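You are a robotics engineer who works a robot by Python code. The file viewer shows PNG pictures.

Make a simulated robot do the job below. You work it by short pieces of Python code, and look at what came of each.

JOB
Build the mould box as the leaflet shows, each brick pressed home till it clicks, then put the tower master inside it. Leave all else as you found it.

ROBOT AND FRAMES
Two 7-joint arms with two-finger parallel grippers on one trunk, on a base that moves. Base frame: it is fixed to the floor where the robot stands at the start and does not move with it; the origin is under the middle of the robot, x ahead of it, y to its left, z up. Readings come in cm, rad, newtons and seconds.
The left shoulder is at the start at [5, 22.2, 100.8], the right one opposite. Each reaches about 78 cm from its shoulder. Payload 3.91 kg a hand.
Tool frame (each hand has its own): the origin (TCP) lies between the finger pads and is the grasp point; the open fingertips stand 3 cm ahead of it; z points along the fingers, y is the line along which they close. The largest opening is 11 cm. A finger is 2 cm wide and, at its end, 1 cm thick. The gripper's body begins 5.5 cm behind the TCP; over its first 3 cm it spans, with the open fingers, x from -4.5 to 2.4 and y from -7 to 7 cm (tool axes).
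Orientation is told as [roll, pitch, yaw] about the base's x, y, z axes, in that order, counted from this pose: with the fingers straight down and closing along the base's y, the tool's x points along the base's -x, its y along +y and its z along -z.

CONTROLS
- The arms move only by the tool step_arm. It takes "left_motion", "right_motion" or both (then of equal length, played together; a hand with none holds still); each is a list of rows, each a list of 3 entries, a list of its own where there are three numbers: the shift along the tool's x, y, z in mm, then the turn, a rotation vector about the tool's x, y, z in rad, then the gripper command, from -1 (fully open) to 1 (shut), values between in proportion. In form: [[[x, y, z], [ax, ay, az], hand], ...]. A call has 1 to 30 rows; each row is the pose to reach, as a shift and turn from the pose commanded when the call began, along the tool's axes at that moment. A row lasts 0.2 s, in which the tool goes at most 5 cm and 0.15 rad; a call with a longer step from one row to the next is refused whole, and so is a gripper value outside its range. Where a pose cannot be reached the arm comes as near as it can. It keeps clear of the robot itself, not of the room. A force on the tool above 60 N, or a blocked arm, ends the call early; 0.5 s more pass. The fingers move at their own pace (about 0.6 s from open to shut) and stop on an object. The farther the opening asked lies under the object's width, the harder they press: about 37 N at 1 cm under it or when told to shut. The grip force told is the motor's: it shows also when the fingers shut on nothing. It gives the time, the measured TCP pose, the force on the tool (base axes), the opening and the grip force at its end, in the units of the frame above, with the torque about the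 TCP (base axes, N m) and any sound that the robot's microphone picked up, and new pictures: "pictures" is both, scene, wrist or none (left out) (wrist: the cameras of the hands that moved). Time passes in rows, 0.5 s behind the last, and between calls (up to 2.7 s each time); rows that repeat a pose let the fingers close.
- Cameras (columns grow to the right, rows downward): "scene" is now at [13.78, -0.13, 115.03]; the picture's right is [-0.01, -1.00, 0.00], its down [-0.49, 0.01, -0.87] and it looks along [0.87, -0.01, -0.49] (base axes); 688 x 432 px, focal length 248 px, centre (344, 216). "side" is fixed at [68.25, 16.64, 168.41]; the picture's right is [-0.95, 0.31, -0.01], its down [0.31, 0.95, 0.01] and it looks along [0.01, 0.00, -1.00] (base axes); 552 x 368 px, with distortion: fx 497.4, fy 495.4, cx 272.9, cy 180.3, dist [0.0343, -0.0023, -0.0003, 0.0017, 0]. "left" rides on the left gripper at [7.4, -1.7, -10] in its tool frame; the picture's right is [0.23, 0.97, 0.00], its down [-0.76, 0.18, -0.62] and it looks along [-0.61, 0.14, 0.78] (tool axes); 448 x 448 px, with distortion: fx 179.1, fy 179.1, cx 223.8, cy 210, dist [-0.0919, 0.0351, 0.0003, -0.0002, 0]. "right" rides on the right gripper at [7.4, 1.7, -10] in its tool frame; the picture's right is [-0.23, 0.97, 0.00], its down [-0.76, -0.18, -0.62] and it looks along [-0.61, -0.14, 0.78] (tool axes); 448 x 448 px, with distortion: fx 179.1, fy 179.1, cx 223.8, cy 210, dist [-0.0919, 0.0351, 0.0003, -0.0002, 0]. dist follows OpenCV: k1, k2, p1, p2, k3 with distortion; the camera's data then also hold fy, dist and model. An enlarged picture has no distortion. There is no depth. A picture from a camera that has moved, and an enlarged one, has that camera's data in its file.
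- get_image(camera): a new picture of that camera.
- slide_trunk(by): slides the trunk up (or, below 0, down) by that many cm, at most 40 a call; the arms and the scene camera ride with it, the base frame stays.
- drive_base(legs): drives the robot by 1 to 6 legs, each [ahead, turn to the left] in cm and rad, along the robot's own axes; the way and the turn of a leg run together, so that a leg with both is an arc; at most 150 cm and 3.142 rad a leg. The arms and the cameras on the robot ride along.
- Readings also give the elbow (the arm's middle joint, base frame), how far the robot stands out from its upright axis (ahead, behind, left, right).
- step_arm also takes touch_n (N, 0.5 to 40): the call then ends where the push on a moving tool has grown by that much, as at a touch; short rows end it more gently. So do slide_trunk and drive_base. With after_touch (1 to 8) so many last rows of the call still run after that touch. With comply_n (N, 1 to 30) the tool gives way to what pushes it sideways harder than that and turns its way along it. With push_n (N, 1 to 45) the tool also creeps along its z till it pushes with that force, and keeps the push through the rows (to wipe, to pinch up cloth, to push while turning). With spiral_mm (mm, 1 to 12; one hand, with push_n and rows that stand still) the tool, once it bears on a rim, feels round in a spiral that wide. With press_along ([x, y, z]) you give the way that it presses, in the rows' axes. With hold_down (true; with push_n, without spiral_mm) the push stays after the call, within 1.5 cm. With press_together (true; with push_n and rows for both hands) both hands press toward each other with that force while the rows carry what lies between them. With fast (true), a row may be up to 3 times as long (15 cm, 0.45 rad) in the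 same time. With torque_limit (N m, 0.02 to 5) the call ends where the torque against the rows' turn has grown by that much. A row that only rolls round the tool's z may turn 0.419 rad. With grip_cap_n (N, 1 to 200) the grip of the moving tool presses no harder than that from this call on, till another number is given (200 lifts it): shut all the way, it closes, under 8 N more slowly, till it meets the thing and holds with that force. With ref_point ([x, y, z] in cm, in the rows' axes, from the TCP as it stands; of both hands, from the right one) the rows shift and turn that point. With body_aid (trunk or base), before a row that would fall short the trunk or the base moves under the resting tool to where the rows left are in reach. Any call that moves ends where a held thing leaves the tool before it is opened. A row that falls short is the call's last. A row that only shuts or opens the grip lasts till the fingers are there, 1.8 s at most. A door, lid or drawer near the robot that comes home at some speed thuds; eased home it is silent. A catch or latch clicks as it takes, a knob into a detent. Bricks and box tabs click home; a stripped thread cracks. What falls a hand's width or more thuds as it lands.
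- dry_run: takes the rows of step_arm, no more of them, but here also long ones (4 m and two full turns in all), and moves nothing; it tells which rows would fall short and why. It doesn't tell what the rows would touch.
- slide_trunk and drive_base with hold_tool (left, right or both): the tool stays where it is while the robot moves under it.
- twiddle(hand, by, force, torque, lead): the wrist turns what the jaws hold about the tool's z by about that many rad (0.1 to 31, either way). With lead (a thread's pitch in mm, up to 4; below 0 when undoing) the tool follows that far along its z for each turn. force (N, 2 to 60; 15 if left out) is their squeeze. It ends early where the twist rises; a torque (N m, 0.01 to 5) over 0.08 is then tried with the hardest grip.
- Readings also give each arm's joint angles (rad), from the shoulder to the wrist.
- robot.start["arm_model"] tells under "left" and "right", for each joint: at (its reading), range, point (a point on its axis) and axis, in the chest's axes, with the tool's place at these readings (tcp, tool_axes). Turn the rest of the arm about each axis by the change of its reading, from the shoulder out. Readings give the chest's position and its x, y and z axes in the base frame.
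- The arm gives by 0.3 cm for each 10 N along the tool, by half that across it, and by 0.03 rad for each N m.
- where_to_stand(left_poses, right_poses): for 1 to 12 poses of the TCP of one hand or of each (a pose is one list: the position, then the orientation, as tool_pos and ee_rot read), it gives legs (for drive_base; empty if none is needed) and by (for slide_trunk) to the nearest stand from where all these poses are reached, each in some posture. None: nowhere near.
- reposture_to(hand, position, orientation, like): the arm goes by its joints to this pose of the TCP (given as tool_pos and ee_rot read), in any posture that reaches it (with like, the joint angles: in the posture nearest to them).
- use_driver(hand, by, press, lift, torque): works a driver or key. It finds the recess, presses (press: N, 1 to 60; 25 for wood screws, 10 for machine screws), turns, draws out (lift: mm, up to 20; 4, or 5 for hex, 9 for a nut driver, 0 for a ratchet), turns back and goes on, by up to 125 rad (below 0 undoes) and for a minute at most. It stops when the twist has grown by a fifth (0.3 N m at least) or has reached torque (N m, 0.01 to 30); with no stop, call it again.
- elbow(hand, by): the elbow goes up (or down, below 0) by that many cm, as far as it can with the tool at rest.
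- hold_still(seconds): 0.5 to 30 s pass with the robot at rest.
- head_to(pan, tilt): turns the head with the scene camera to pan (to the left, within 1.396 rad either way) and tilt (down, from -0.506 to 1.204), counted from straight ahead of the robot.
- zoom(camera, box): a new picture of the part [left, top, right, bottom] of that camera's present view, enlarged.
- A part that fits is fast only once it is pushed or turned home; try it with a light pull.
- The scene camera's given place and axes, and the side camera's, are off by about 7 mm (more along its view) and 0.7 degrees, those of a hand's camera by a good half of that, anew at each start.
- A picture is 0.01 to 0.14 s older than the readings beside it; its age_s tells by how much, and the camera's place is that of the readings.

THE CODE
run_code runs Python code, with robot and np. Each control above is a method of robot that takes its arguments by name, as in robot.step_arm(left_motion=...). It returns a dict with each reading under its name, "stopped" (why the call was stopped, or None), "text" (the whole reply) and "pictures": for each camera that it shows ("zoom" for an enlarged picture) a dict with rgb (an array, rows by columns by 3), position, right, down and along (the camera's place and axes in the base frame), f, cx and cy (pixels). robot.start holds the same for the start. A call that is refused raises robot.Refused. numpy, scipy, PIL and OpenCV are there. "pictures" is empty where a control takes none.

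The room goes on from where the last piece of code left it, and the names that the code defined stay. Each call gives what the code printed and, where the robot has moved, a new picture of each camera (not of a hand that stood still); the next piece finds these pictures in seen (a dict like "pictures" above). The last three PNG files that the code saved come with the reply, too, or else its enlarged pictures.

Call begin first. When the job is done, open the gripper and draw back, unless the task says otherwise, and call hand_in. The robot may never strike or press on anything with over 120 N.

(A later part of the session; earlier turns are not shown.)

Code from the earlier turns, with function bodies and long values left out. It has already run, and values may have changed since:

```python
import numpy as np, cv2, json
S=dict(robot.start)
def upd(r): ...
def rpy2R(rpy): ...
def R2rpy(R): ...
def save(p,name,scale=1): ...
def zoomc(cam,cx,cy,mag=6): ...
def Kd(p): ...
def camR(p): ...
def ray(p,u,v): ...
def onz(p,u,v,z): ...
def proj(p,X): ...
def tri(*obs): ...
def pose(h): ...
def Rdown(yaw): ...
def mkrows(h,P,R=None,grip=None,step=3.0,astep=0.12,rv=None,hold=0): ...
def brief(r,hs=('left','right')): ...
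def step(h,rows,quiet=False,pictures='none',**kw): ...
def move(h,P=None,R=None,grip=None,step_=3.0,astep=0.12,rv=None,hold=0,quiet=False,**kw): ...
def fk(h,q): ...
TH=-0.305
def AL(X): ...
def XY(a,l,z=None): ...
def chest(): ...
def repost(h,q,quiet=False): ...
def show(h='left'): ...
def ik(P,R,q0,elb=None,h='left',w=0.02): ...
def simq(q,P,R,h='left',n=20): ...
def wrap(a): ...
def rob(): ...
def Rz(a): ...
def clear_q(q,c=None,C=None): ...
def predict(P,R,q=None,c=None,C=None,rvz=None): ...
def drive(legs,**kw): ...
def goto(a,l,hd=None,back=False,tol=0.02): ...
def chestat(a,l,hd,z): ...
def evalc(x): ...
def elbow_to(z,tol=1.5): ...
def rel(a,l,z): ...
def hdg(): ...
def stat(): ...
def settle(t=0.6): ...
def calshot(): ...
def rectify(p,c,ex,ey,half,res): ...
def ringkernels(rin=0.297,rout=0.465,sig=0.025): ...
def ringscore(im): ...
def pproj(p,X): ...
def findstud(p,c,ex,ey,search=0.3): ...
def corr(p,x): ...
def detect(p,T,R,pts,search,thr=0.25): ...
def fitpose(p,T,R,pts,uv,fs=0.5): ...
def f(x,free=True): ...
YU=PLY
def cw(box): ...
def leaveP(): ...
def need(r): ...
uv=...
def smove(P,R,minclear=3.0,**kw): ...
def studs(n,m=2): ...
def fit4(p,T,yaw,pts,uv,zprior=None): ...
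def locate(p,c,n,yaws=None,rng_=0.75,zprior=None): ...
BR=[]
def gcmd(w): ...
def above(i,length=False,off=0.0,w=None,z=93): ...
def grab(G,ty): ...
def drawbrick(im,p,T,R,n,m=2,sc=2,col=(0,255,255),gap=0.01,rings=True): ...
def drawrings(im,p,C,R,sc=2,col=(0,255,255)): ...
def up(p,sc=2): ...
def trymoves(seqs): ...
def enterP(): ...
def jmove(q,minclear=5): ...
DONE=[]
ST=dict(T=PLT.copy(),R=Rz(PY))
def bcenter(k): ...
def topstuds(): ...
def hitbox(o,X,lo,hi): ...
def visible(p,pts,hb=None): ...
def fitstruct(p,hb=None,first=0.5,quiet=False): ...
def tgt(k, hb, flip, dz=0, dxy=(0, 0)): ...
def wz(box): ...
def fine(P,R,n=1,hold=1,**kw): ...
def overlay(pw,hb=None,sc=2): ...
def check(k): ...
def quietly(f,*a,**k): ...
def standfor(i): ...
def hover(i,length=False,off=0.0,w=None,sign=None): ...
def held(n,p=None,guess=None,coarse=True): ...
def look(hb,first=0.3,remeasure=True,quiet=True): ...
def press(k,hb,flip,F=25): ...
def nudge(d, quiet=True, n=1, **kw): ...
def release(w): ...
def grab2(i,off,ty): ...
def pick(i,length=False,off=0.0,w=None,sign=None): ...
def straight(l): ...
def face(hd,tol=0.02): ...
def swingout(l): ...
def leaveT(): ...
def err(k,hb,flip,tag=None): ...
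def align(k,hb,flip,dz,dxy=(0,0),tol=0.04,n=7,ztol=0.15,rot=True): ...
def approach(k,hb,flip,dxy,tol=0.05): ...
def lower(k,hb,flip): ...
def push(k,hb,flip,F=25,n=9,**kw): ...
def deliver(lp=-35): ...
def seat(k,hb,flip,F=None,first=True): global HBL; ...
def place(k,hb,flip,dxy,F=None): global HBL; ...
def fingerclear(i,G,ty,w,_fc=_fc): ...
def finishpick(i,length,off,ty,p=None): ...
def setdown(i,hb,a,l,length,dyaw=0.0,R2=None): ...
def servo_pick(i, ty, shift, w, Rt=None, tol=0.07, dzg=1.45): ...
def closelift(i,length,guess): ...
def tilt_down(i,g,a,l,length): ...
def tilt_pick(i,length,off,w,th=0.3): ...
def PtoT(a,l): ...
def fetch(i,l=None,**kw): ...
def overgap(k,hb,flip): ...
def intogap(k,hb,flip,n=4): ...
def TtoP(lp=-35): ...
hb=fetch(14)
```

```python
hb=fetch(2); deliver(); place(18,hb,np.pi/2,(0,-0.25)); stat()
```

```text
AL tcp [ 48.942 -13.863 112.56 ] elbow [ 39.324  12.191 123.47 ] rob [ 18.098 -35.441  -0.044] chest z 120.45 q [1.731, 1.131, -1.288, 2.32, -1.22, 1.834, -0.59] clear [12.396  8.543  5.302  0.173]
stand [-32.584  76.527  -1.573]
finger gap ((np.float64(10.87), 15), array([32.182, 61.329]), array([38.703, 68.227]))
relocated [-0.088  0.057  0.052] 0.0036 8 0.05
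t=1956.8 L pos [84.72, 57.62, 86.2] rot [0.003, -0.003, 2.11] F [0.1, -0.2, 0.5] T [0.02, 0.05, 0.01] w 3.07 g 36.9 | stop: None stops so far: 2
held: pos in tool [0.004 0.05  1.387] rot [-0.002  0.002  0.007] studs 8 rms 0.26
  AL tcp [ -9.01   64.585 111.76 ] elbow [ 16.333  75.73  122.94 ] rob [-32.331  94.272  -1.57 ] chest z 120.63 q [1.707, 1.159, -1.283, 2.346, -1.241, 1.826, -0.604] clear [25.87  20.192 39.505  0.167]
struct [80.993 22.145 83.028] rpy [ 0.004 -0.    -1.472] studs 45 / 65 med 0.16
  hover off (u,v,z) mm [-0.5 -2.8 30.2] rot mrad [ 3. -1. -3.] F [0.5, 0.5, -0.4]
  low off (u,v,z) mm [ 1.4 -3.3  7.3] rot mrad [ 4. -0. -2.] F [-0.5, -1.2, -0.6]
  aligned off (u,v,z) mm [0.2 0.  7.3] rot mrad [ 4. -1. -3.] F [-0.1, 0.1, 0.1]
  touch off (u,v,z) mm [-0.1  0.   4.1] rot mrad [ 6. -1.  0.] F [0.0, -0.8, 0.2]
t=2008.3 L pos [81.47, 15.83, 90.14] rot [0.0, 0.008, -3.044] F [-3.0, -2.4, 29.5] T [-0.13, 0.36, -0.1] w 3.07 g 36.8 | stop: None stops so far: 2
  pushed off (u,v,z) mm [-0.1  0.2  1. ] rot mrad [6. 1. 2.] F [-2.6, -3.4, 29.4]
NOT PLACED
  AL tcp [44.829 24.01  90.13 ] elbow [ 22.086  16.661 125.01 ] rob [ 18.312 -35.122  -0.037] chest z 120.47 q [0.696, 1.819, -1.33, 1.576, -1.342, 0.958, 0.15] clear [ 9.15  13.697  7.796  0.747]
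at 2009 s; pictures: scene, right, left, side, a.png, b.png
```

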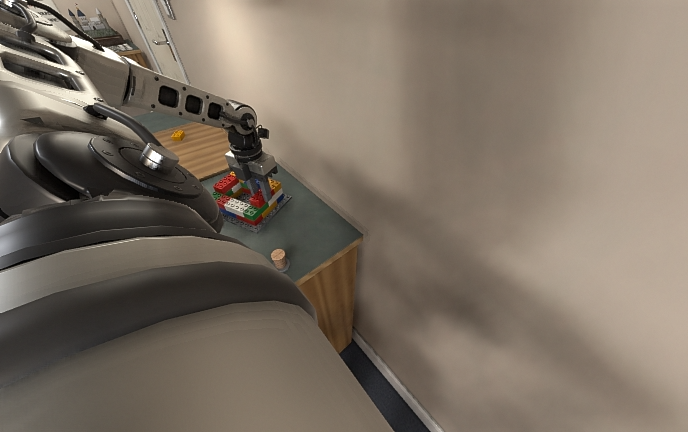

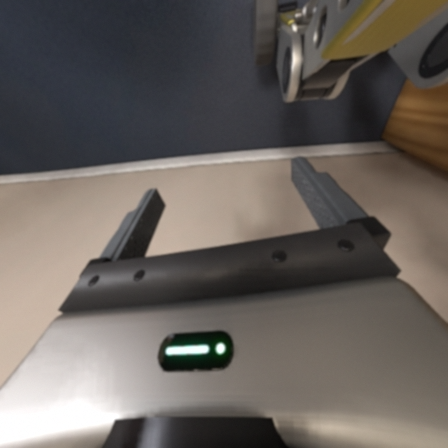

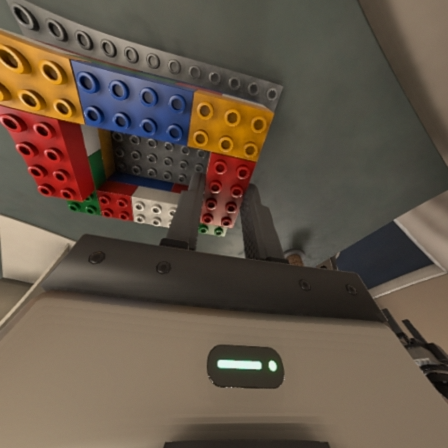

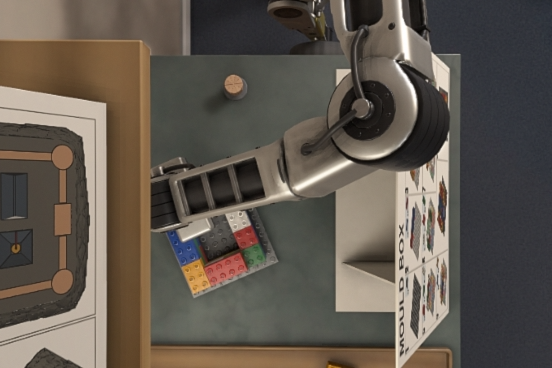

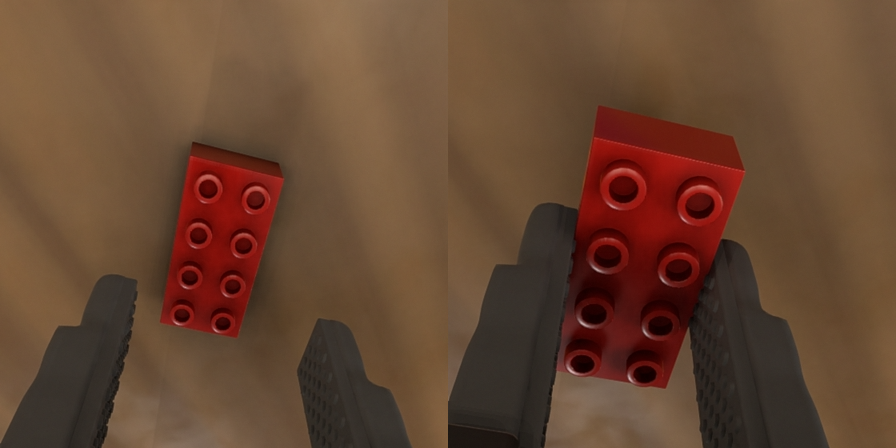

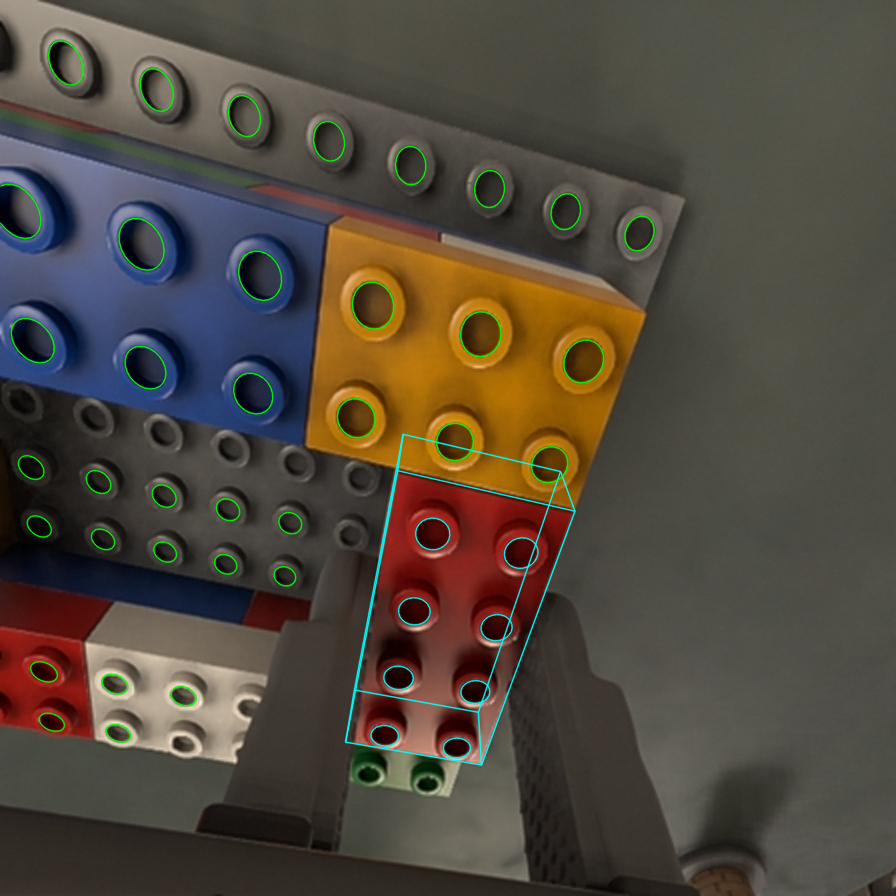

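```python
print(S['text'][-120:])
hb,pw,e,click=push(18,HBL,np.pi/2,F=42,n=10); print(click); save(pw,'b.png')
```

```text
427, -0.3335, 0.0014], [0.3335, 0.9427, 0.0033], [-0.0024, -0.0026, 1.0]]
head pan, tilt: [0.899, 0.801]
stops so far: 2
t=2011.2 L pos [81.48, 15.84, 90.09] rot [-0.003, 0.018, -3.042] F [-5.8, -3.7, 42.0] T [-0.17, 0.2, -0.07] w 3.07 g 36.7 | stop: None heard: click stops so far: 2
  held moved [ 0.045 -0.01  -0.074]
  pushed off (u,v,z) mm [-0.2  0.7  1.2] rot mrad [9. 2. 2.] F [-6.0, -2.8, 41.4]
True
at 2012 s; pictures: scene, side, b.png
```

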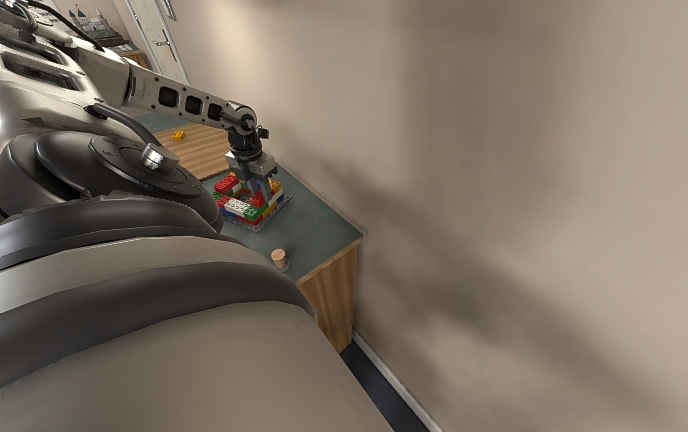

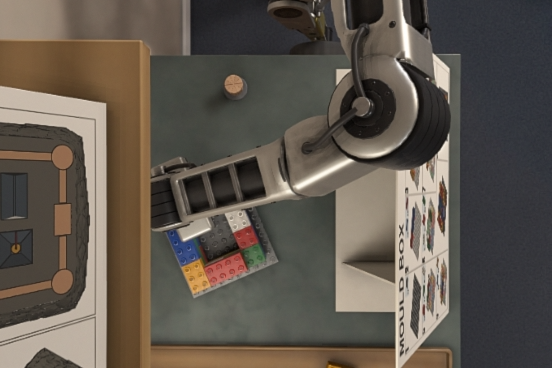

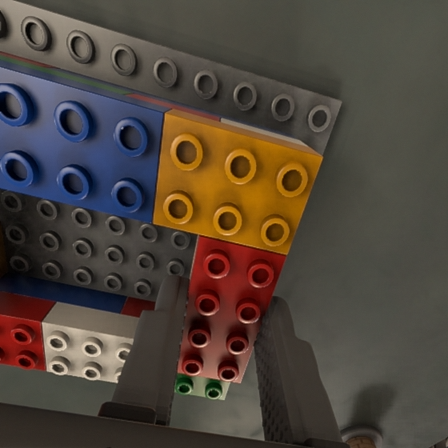

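```python
release(4.2); DONE.append(18); pw=check(18); save(pw,'b.png',2); stat()
```

```text
released at [-2.5, -1.6, 8.4] now [0.2, -0.6, 0.1] w 4.28 []
struct [81.026 22.204 82.977] rpy [ 0.002 -0.002 -1.472] studs 55 / 77 med 0.16
  placed brick off mm [-0.066  0.226  0.521] 8
  AL tcp [44.915 24.037 96.5  ] elbow [ 19.949  15.758 127.87 ] rob [ 18.312 -35.122  -0.037] chest z 120.68 q [0.717, 1.939, -1.206, 1.655, -1.304, 1.103, 0.15] clear [ 9.945 11.223  7.985  0.627]
at 2017 s; pictures: scene, left, side, b.png
```

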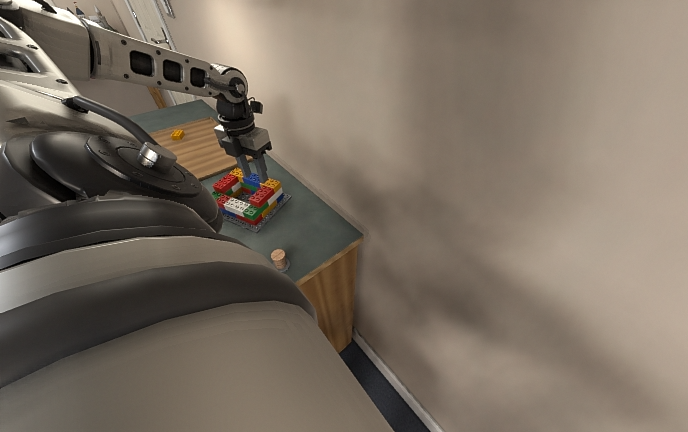

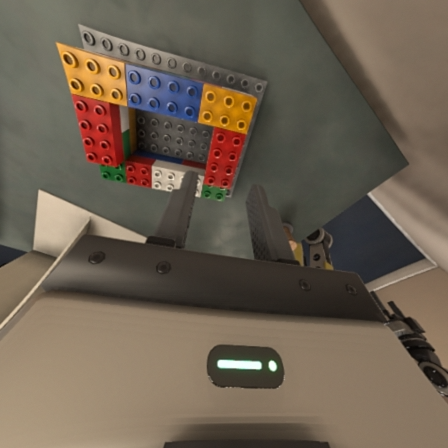

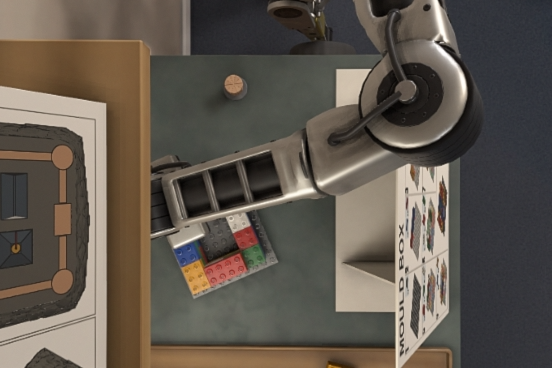

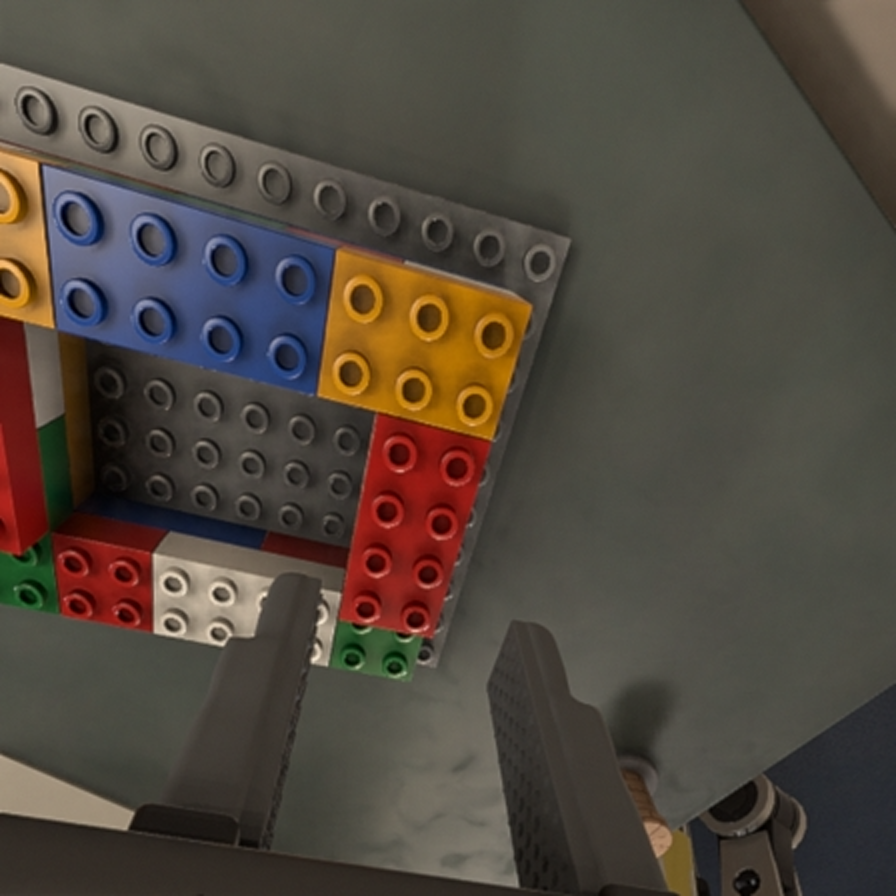

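```python
def seat(k,hb,flip,F=None,first=True):
    global HBL
    n=hb[2][0]*hb[2][1]; F=F or min(42,3.0*n+8)
    for it in range(5):
        if it>0 or not first:
            e,rv=err(k,hb,flip)
            nudge([0,0,0.3]); nudge([-e[0],-e[1],0]); hb,pw=look(hb,remeasure=False); err(k,hb,flip,'lifted')
        hb,pw,e=lower(k,hb,flip); HBL=hb
        if e[2]<0.43 and np.abs(e[:2]).max()<0.08:
            hb,pw,e,click=push(k,hb,flip,F); HBL=hb
            if not click and e[2]<0.33 and np.abs(e[:2]).max()<0.08: hb,pw,e,click=push(k,hb,flip,42); HBL=hb
            if click and abs(e[2])<0.13:
                release(hb[2][1]*1.6+1.0); DONE.append(k); pw=check(k); save(pw,'b.png'); print('PLACED',k); return True
            break
        if e[2]>0.6 or np.abs(e[:2]).max()>0.3: break
    save(overlay(pw,hb),'b.png'); print('NOT PLACED'); return False
hb=fetch(15,length=True,w=6.2); deliver(); place(19,hb,np.pi/2,(0,-0.25)); stat()
```

```text
AL tcp [ 49.005 -13.466 112.03 ] elbow [ 38.829  12.832 124.02 ] rob [ 18.312 -35.122  -0.037] chest z 120.77 q [1.77, 1.147, -1.356, 2.334, -1.232, 1.794, -0.611] clear [12.469  7.834  5.257  0.179]
stand [-32.734  78.902  -1.579]
finger gap ((np.float64(12.94), 21), array([16.696, 52.628]), array([25.617, 56.825]))
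relocated [ 0.089 -0.062 -0.133] 0.0013 6 0.04
t=2058.9 L pos [68.21, 52.31, 86.07] rot [0.001, -0.002, -2.132] F [0.7, 0.1, 1.1] T [-0.03, -0.02, 0.02] w 4.66 g 37.3 | stop: None stops so far: 2
held: pos in tool [-0.029  0.038  1.229] rot [ 0.001  0.002 -0.007] studs 6 rms 0.19
  AL tcp [ -9.975  64.418 111.98 ] elbow [ 15.804  75.343 123.24 ] rob [-32.642  93.86   -1.573] chest z 120.83 q [1.738, 1.157, -1.319, 2.347, -1.234, 1.812, -0.6] clear [26.651 20.627 40.403  0.166]
struct [81.068 22.233 83.04 ] rpy [ 0.001 -0.001 -1.471] studs 54 / 77 med 0.13
  hover off (u,v,z) mm [ 0.3 -2.8 29.3] rot mrad [-0.  6. -0.] F [1.2, -0.2, -0.7]
  low off (u,v,z) mm [ 1.4 -1.4  8.6] rot mrad [-0.  6. -1.] F [0.1, 0.3, 0.3]
  aligned off (u,v,z) mm [-0.2 -0.1  8.1] rot mrad [-0.  6. -1.] F [0.5, -0.1, -0.2]
  touch off (u,v,z) mm [-1.1 -1.   4.2] rot mrad [-1.  5.  1.] F [-0.3, -0.3, -0.4]
  lifted off (u,v,z) mm [-0.1 -0.5  6.2] rot mrad [-1.  5.  1.] F [0.4, 0.0, 0.9]
  touch off (u,v,z) mm [ 0.3 -0.1  3.1] rot mrad [-1.  6.  1.] F [-0.7, -0.8, 0.0]
t=2115.0 L pos [75.93, 27.23, 90.04] rot [-0.003, 0.005, -3.039] F [-1.3, -1.5, 26.1] T [-0.28, 0.24, -0.14] w 4.66 g 37.0 | stop: None heard: click stops so far: 2
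  pushed off (u,v,z) mm [ 0.1 -0.2 -0. ] rot mrad [3. 3. 2.] F [-1.0, -1.2, 26.7]
released at [0.4, 2.2, 8.9] now [0.3, 0.8, -0.1] w 5.85 []
struct [81.208 22.191 82.999] rpy [ 0.    -0.    -1.474] studs 66 / 82 med 0.12
  placed brick off mm [ 0.043 -0.124 -0.185] 6
PLACED 19
  AL tcp [35.951 33.46  96.79 ] elbow [ 18.593  13.937 128.18 ] rob [ 18.204 -36.11   -0.063] chest z 120.8 q [0.812, 1.998, -1.496, 1.274, -1.052, 1.087, -0.374] clear [10.189 13.335 16.805  0.568]
at 2121 s; pictures: scene, right, left, side, a.png, b.png
```

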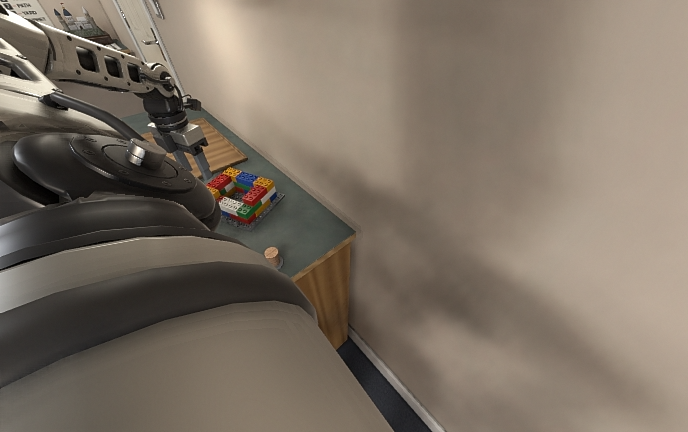

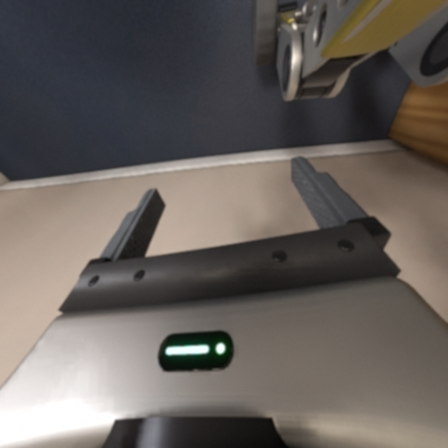

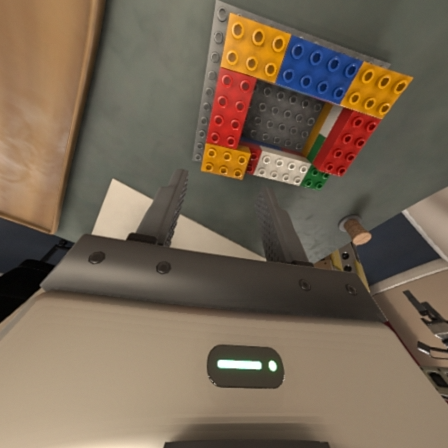

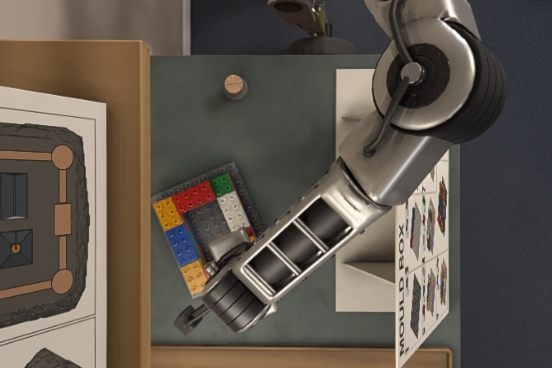

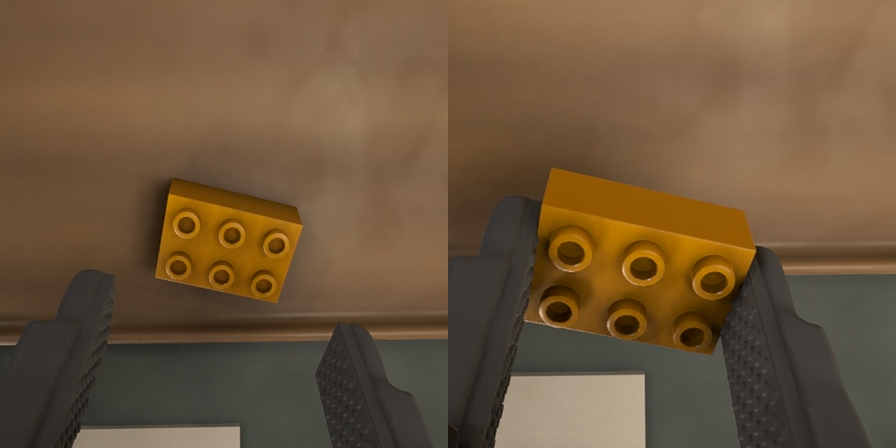

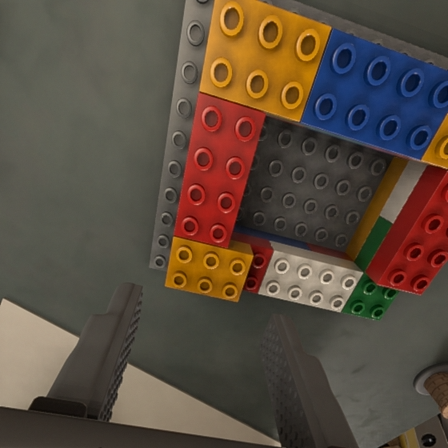

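```python
hb=fetch(1,length=True,w=6.4); deliver(); place(21,hb,np.pi/2,(0,-0.25)); stat()
```

```text
AL tcp [ 48.884 -15.443 111.9  ] elbow [ 40.076  10.667 122.81 ] rob [ 18.197 -36.123  -0.063] chest z 120.35 q [1.703, 1.14, -1.269, 2.334, -1.227, 1.831, -0.595] clear [12.985  9.436  5.208  0.176]
stand [-29.624  94.296  -1.666]
finger gap ((np.float64(29.39), 21), array([35.775, 80.123]), array([42.452, 88.598]))
relocated [ 0.034  0.083 -0.098] -0.0004 6 0.04
t=2157.6 L pos [93.94, 75.06, 86.18] rot [-0.005, 0.004, 2.243] F [0.4, -0.1, 0.3] T [0.02, 0.01, 0.03] w 4.64 g 37.2 | stop: None stops so far: 2
held: pos in tool [0.091 0.047 1.355] rot [-0.     0.002 -0.001] studs 6 rms 0.26
  AL tcp [ -9.689  62.945 111.43 ] elbow [ 16.71   71.466 122.94 ] rob [-29.624  94.296  -1.666] chest z 120.21 q [1.723, 1.161, -1.299, 2.346, -1.237, 1.817, -0.606] clear [23.252 19.951 39.035  0.167]
struct [81.136 22.23  82.918] rpy [-0.001 -0.001 -1.472] studs 43 / 75 med 0.13
  hover off (u,v,z) mm [ 0.1 -1.9 29.1] rot mrad [-0. -2.  5.] F [0.4, 0.1, 0.1]
  low off (u,v,z) mm [-2.6 -3.1  8.2] rot mrad [ 0. -1.  5.] F [-0.1, 1.3, -0.2]
  aligned off (u,v,z) mm [ 0.5 -0.4  8.2] rot mrad [-0. -1.  4.] F [0.6, -0.4, 0.1]
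  touch off (u,v,z) mm [-0.1  0.1  3.9] rot mrad [-0. -1.  2.] F [-0.1, 0.8, -0.6]
t=2205.1 L pos [76.77, 16.2, 90.09] rot [-0.004, 0.01, -3.039] F [-0.8, 0.0, 26.2] T [0.0, 0.16, -0.07] w 4.64 g 36.6 | stop: None heard: click stops so far: 2
  pushed off (u,v,z) mm [ 0.  -0.   0.6] rot mrad [6. 4. 4.] F [-1.1, -0.7, 25.7]
released at [1.0, -1.5, 5.7] now [0.0, 1.2, -0.2] w 5.84 []
struct [81.161 22.295 83.079] rpy [ 0.001 -0.001 -1.472] studs 53 / 80 med 0.2
  placed brick off mm [-0.023 -0.047  0.181] 6
PLACED 21
  AL tcp [40.035 22.721 96.91 ] elbow [ 17.205  13.384 130.86 ] rob [ 18.673 -35.103  -0.053] chest z 120.22 q [0.749, 2.121, -1.342, 1.803, -1.251, 1.009, 0.101] clear [10.544 11.452 12.64   0.445]
at 2210 s; pictures: scene, right, left, side, a.png, b.png
```

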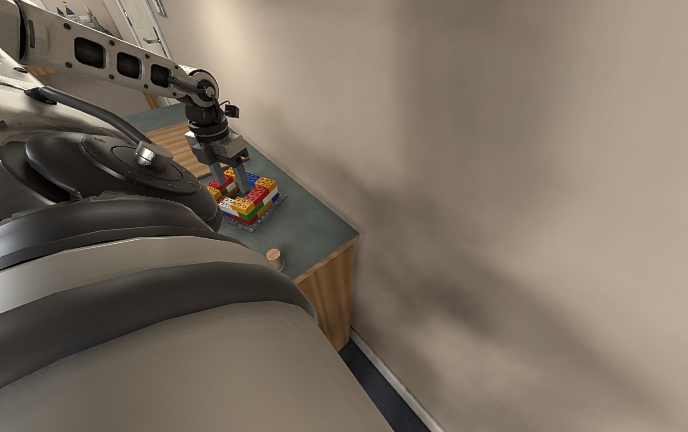

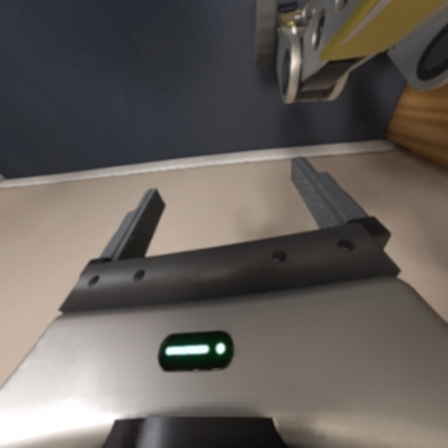

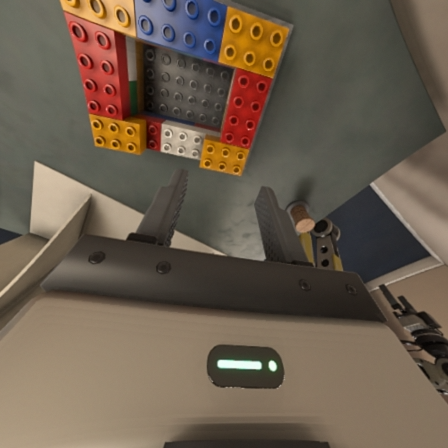

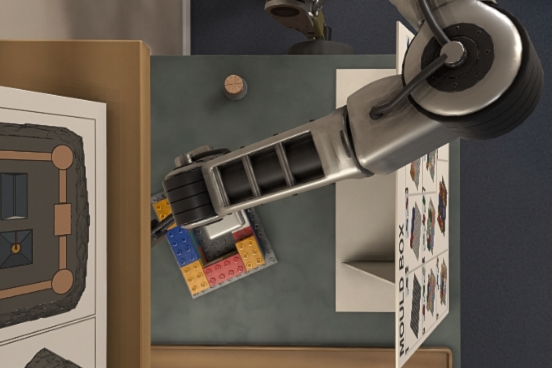

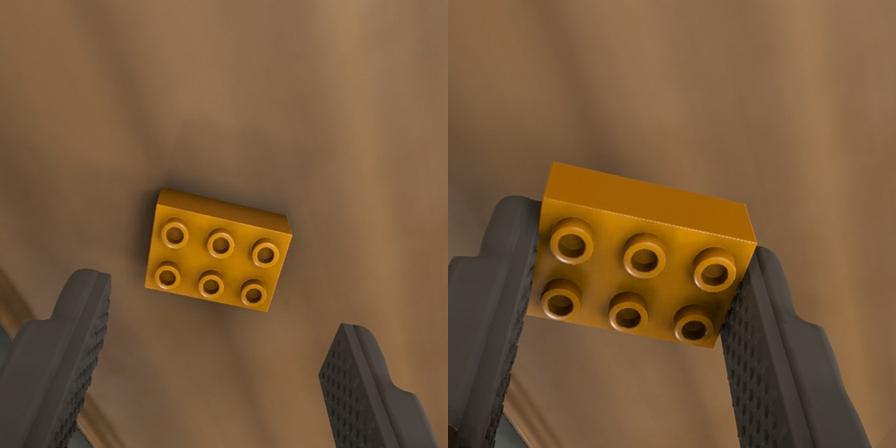

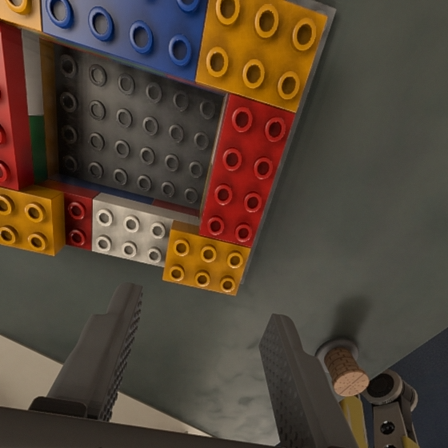

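```python
print(np.degrees(BR[21]['yaw']-TH))
hb=fetch(21,off=0.35,w=4.25,sign=0); deliver()
k=20; flip=0.0; hb,pw=overgap(k,hb,flip); hb,pw,ok=intogap(k,hb,flip); save(overlay(pw,hb),'b.png'); print(ok)
```

```text
118.49308073405713
  AL tcp [ 48.729 -14.119 112.1  ] elbow [ 39.4    12.383 123.67 ] rob [ 18.673 -35.103  -0.053] chest z 120.06 q [1.798, 1.152, -1.34, 2.349, -1.196, 1.808, -0.586] clear [12.575  8.288  5.505  0.164]
stand [-32.306 100.151  -1.634]
finger gap ((99, None), array([ 3.619, 66.696]), array([10.505, 71.674]))
relocated [ 0.055 -0.008 -0.081] 0.0006 8 0.04
t=2250.2 L pos [58.55, 70.05, 86.32] rot [0.003, 0.001, 1.768] F [0.1, -0.4, 1.0] T [0.02, 0.01, 0.03] w 3.04 g 36.8 | stop: None stops so far: 2
held: pos in tool [-0.515  0.053  1.461] rot [ 0.002  0.003 -0.002] studs 8 rms 0.33
  AL tcp [-11.269  69.462 111.8  ] elbow [ 14.811  79.266 123.18 ] rob [-32.293 100.145  -1.634] chest z 120.84 q [1.71, 1.161, -1.293, 2.346, -1.244, 1.815, -0.606] clear [30.16  21.355 41.05   0.167]
  held moved [-0.032 -0.001  0.049]
struct [81.126 22.278 83.026] rpy [-0.001 -0.002 -1.472] studs 50 / 64 med 0.25
  hover off (u,v,z) mm [ 0.3 -0.9 29.3] rot mrad [-4. -5.  0.] F [-0.9, 0.1, -0.8]
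  over gap off (u,v,z) mm [-0.1 -0.1 21.9] rot mrad [-3. -5.  0.] F [-0.8, -0.3, -0.1]
  down False off (u,v,z) mm [0.1 1.4 8.6] rot mrad [-3. -4.  4.] F [1.0, 0.6, 0.9]
True
at 2291 s; pictures: scene, right, left, side, a.png, b.png
```

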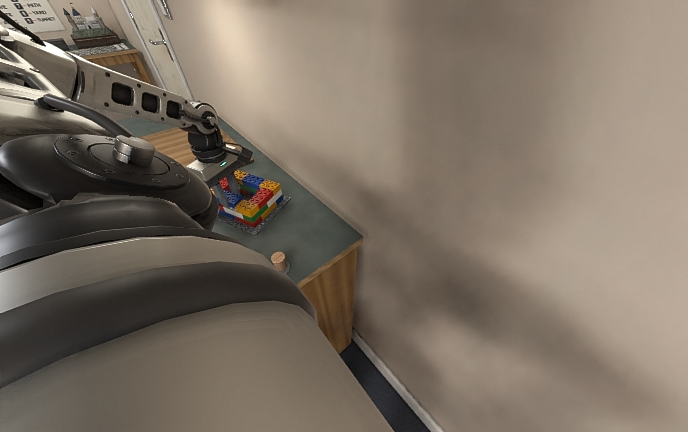

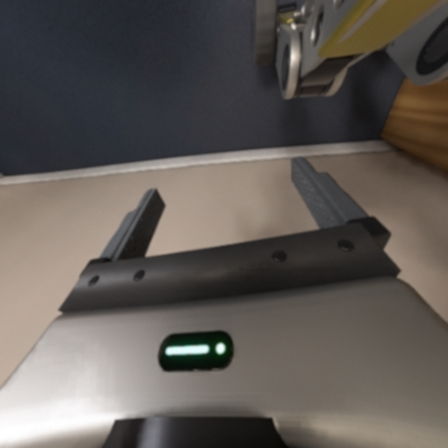

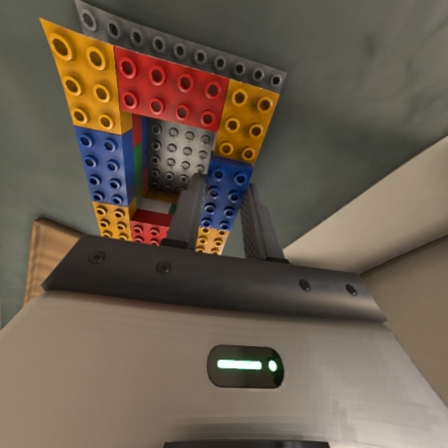

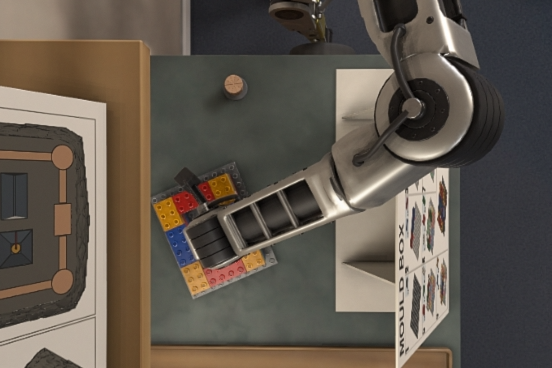

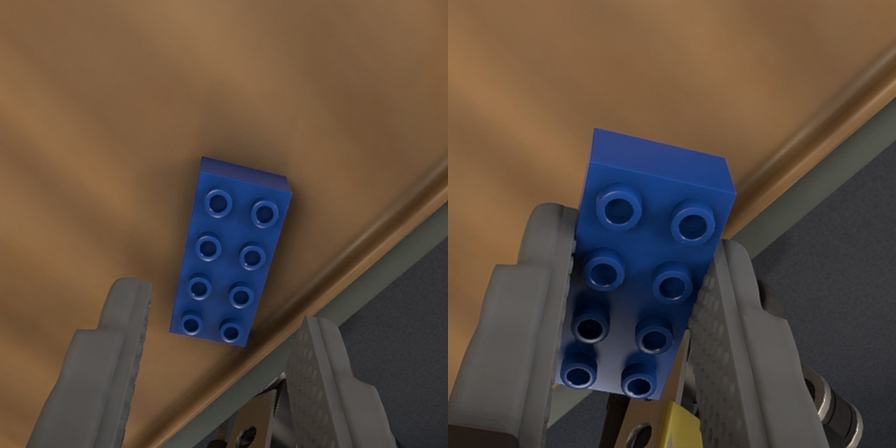

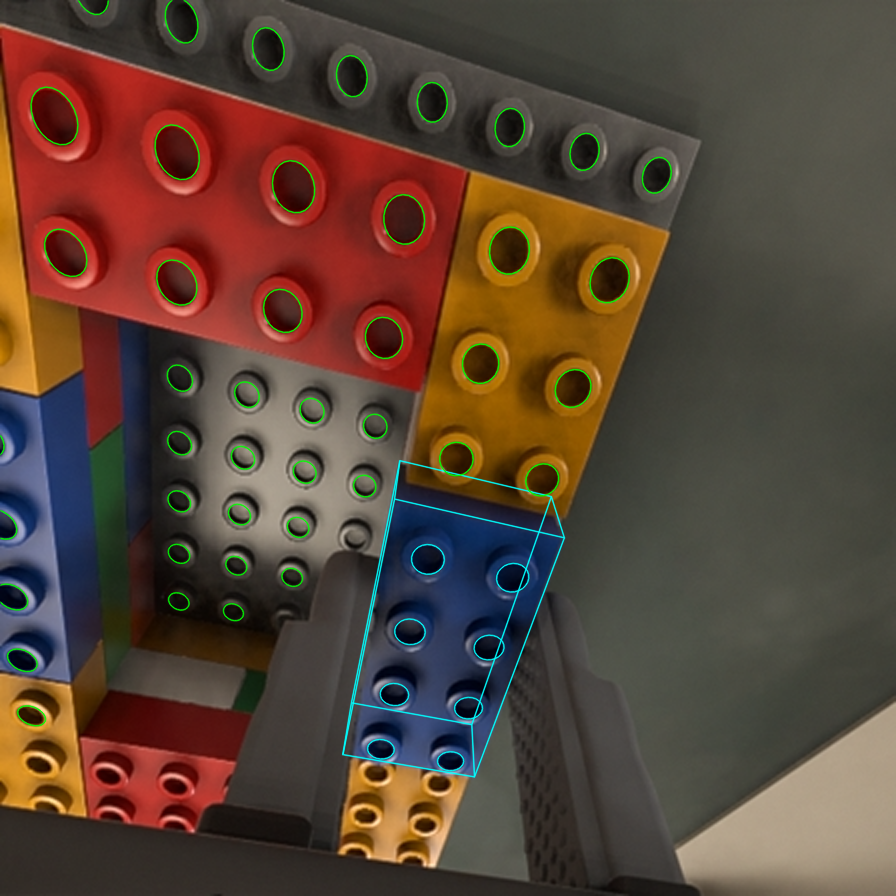

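```python
hb=align(k,hb,flip,0.8,(0,0),tol=0.05,rot=False); seat(k,hb,flip,F=34); stat(); print(sorted(DONE))
```

```text
touch off (u,v,z) mm [ 0.1 -0.   3.9] rot mrad [-2. -5.  1.] F [0.0, 0.3, -0.3]
t=2302.4 L pos [76.41, 21.29, 90.24] rot [0.001, 0.002, 1.675] F [-3.7, -2.9, 33.1] T [-0.01, 0.16, -0.19] w 3.04 g 36.8 | stop: None heard: click stops so far: 2
  pushed off (u,v,z) mm [-0.  -0.  -0.2] rot mrad [ 2. -0. -2.] F [-3.4, -1.8, 32.3]
released at [-3.0, -1.0, 8.3] now [0.0, -0.2, 0.1] w 4.25 []
struct [81.303 22.39  83.006] rpy [-0.001 -0.001 -1.47 ] studs 64 / 77 med 0.21
  placed brick off mm [-0.013  0.007 -0.182] 8
PLACED 20
  AL tcp [38.472 27.586 96.85 ] elbow [ 16.286  14.605 129.14 ] rob [ 18.587 -34.962  -0.048] chest z 120.95 q [0.876, 2.063, -1.442, 1.628, -1.246, 1.075, -1.616] clear [ 9.907 12.862 15.846  0.503]
[0, 1, 2, 3, 4, 5, 6, 7, 8, 9, 10, 11, 12, 13, 14, 15, 16, 17, 18, 19, 20, 21]
at 2308 s; pictures: scene, left, side, b.png
```

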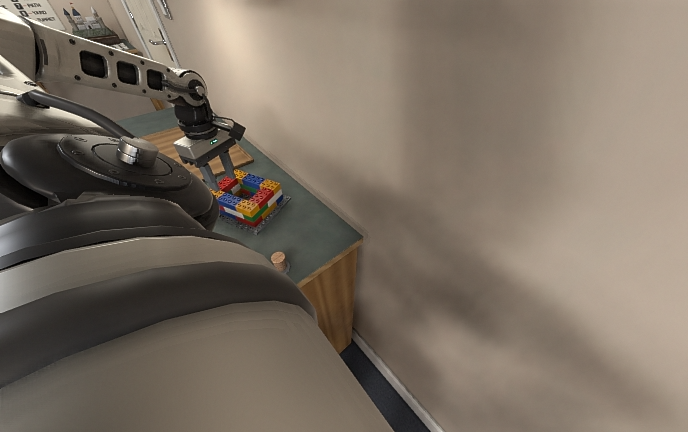

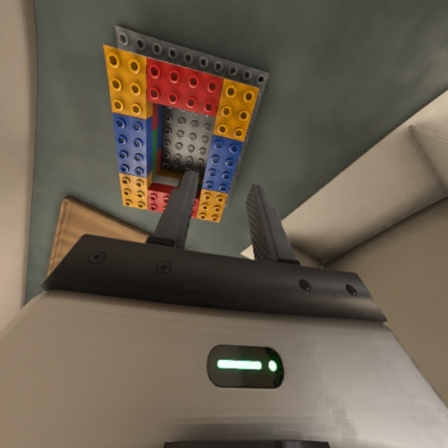

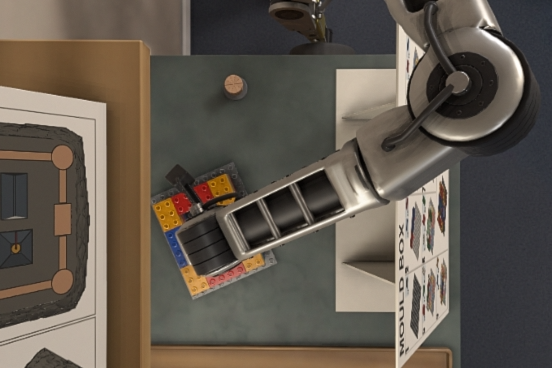

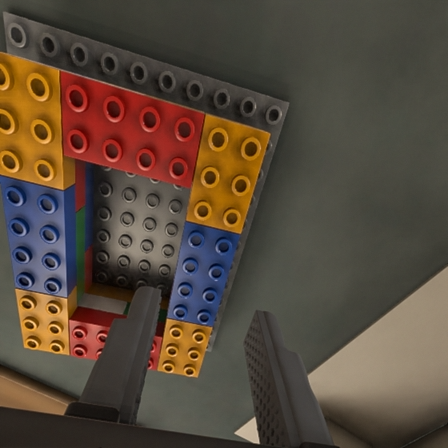

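```python
smove(XY(41,14,99),Rdown(YU),quiet=True); stat()
smove(XY(40,7,96),Rdown(YU),grip=gcmd(6),quiet=True); stat(); settle(); t1=cw([164,80,284,200])
smove(XY(40,-1,94),Rdown(YU),quiet=True); stat(); settle(); 
uv=proj(robot.get_image(camera='left')['pictures']['left'],XY(39.3,5.7,84.5))[0]; t2=cw([uv[0]-45,uv[1]-45,uv[0]+45,uv[1]+45])
save(np.hstack([up(t1),up(t2)]),'a.png')
```

```text
AL tcp [41.13  13.882 99.06 ] elbow [ 15.535  13.792 130.74 ] rob [ 18.587 -34.962  -0.048] chest z 120.81 q [0.831, 2.135, -1.251, 2.142, -1.421, 1.1, -1.145] clear [10.503 10.541 13.07   0.371]
  AL tcp [39.771  7.143 95.91 ] elbow [ 16.897  14.262 130.87 ] rob [ 18.596 -34.959  -0.048] chest z 120.81 q [0.77, 2.1, -1.302, 2.37, -1.623, 0.988, -0.838] clear [10.545 12.291 14.587  0.143]
Traceback (most recent call last):
  File "code99", line 4, in <module>
    smove(XY(40,-1,94),Rdown(YU),quiet=True); stat(); settle();
    ~~~~~^^^^^^^^^^^^^^^^^^^^^^^^^^^^^^^^^^^
  File "code37", line 6, in smove
    raise RuntimeError(f'unsafe move: clear {cl} err {err:.2f} q {q}')
RuntimeError: unsafe move: clear [ 9.611 12.346 14.269 -0.033] err 0.00 q [ 0.733  1.873 -1.263  2.546 -1.874  1.106 -0.397]
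at 2311 s; pictures: scene, left, side, 2248_zoom.png
```

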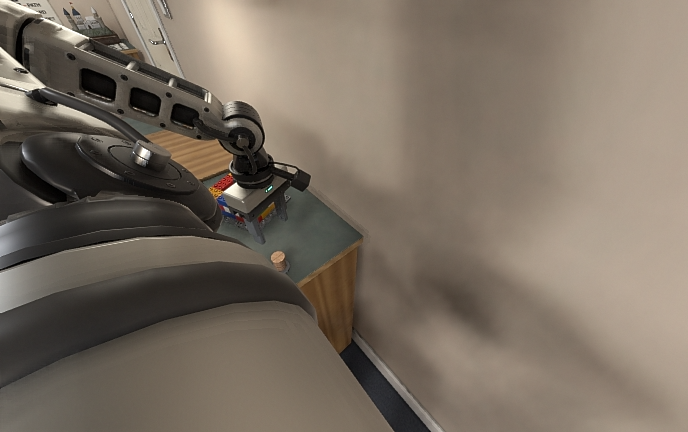

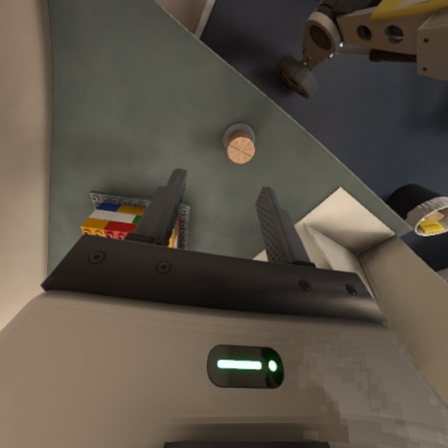

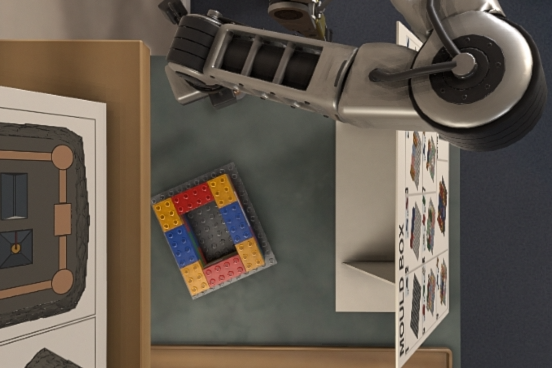

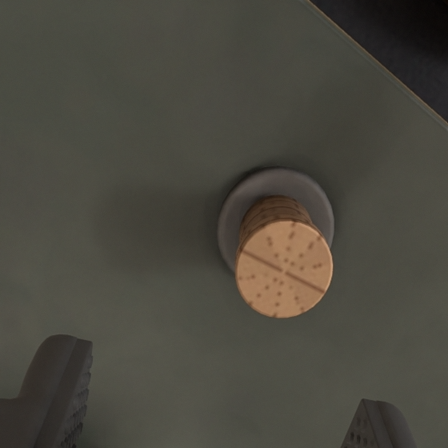

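```python
smove(XY(43,8,95),Rdown(YU+1.3),quiet=True); stat(); settle()
uv=proj(robot.get_image(camera='left')['pictures']['left'],XY(39.3,5.7,84.5))[0]; t2=cw([uv[0]-45,uv[1]-45,uv[0]+45,uv[1]+45])
save(np.hstack([up(t1),up(t2)]),'a.png')
```

```text
AL tcp [42.952  8.228 95.21 ] elbow [ 18.923  15.319 128.53 ] rob [ 18.587 -34.962  -0.048] chest z 121.0 q [0.784, 1.972, -1.265, 2.25, -1.616, 1.056, 0.461] clear [10.117 12.017  8.493  0.263]
at 2314 s; pictures: scene, left, side, a.png
```

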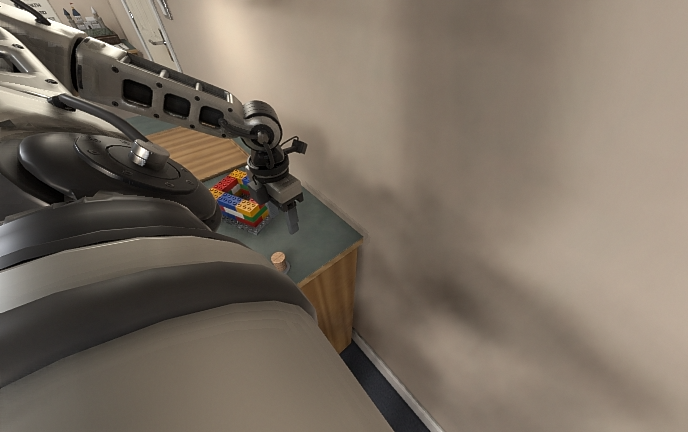

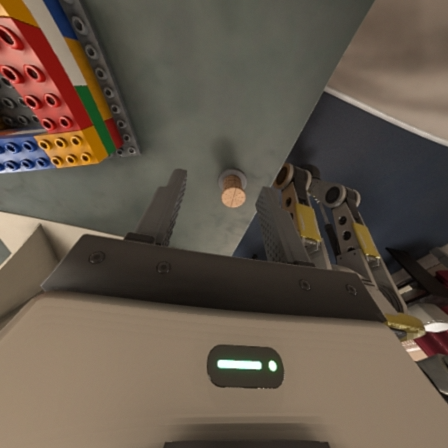

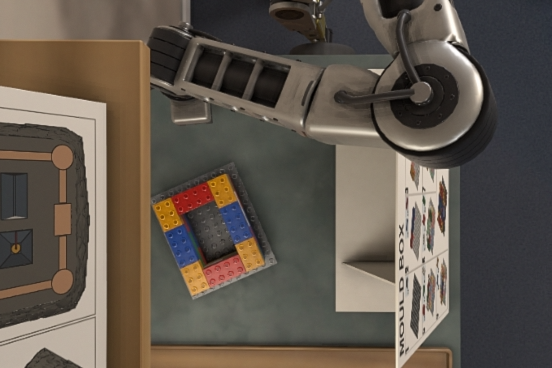

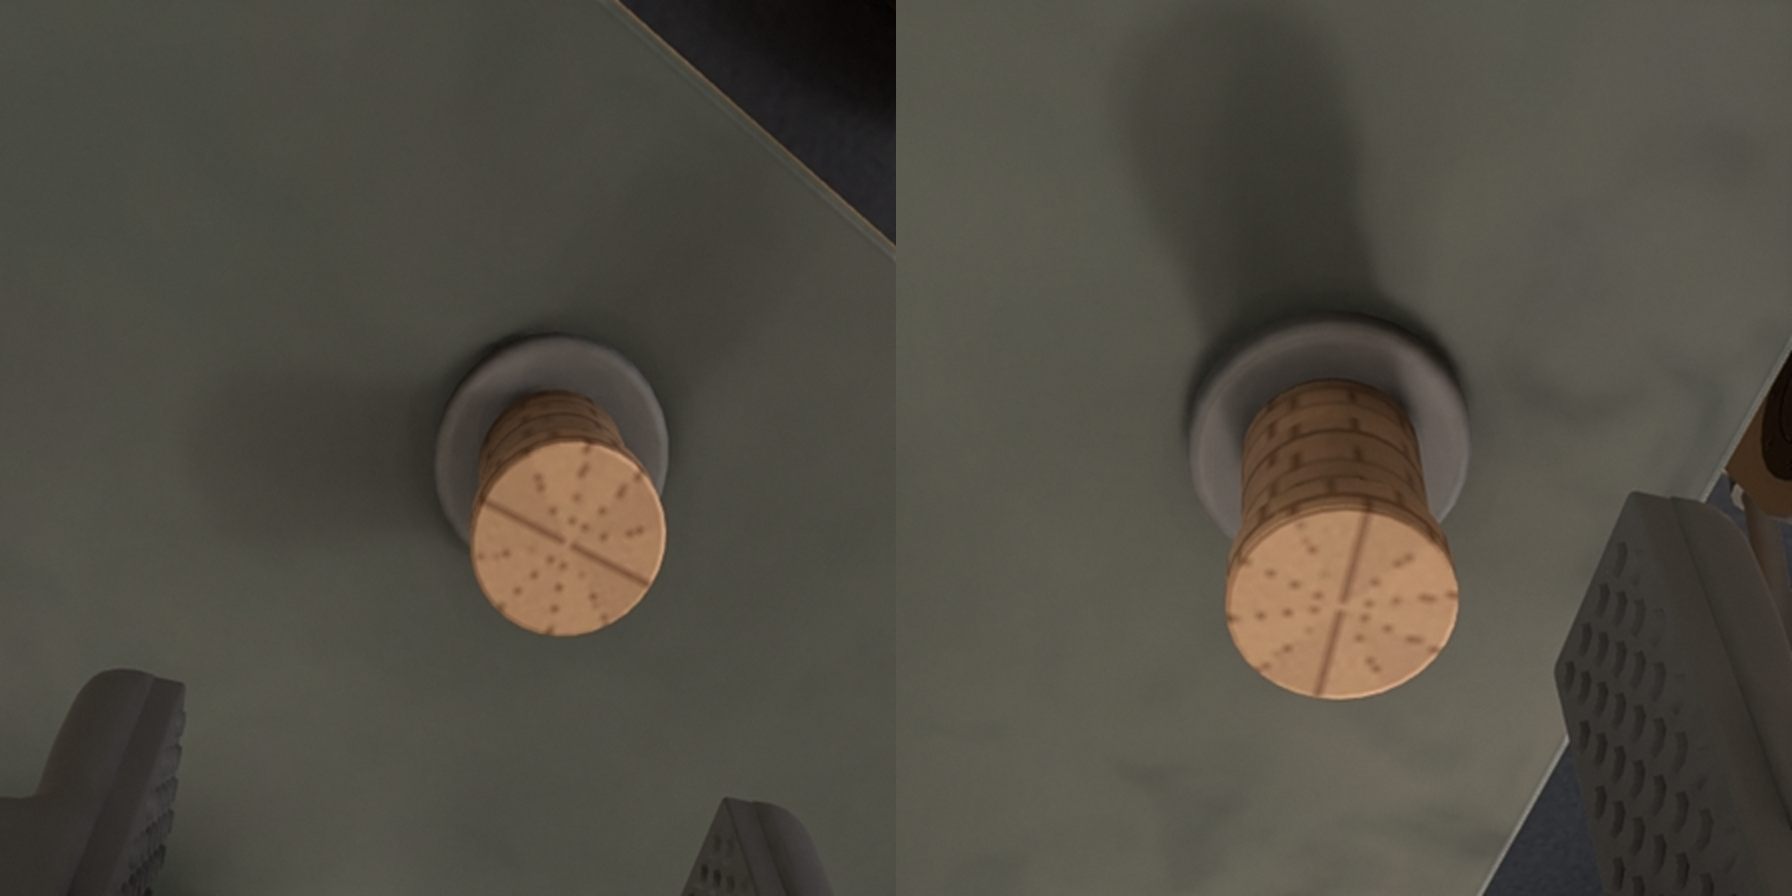

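```python
TT,e=tri((t1,568/2-.25,544/2-.25),(t2,(1342-896)/2-.25,606/2-.25)); print(TT,AL(TT),e)
print('top dia',np.linalg.norm(onz(t2,(1228-896)/2,604/2,TT[2])-onz(t2,(1458-896)/2,604/2,TT[2])))
B,e=tri((t1,552/2,455/2),(t2,(1330-896)/2,447/2)); print('base',AL(B),e,np.linalg.norm(onz(t2,(1190-896)/2,447/2,B[2])-onz(t2,(1470-896)/2,447/2,B[2])))
print(ST['T'],AL(ST['T']))
```

```text
[70.019 -0.044 86.368] [38.676  5.42  86.368] [2.9, 3.3]
top dia 2.9584189684920594
base [38.649  5.348 82.154] [3.6, 4.2] 4.139821546854867
[81.303 22.39  83.006] [42.702 30.207 83.006]
at 2314 s; pictures: none, as the robot has not moved
```

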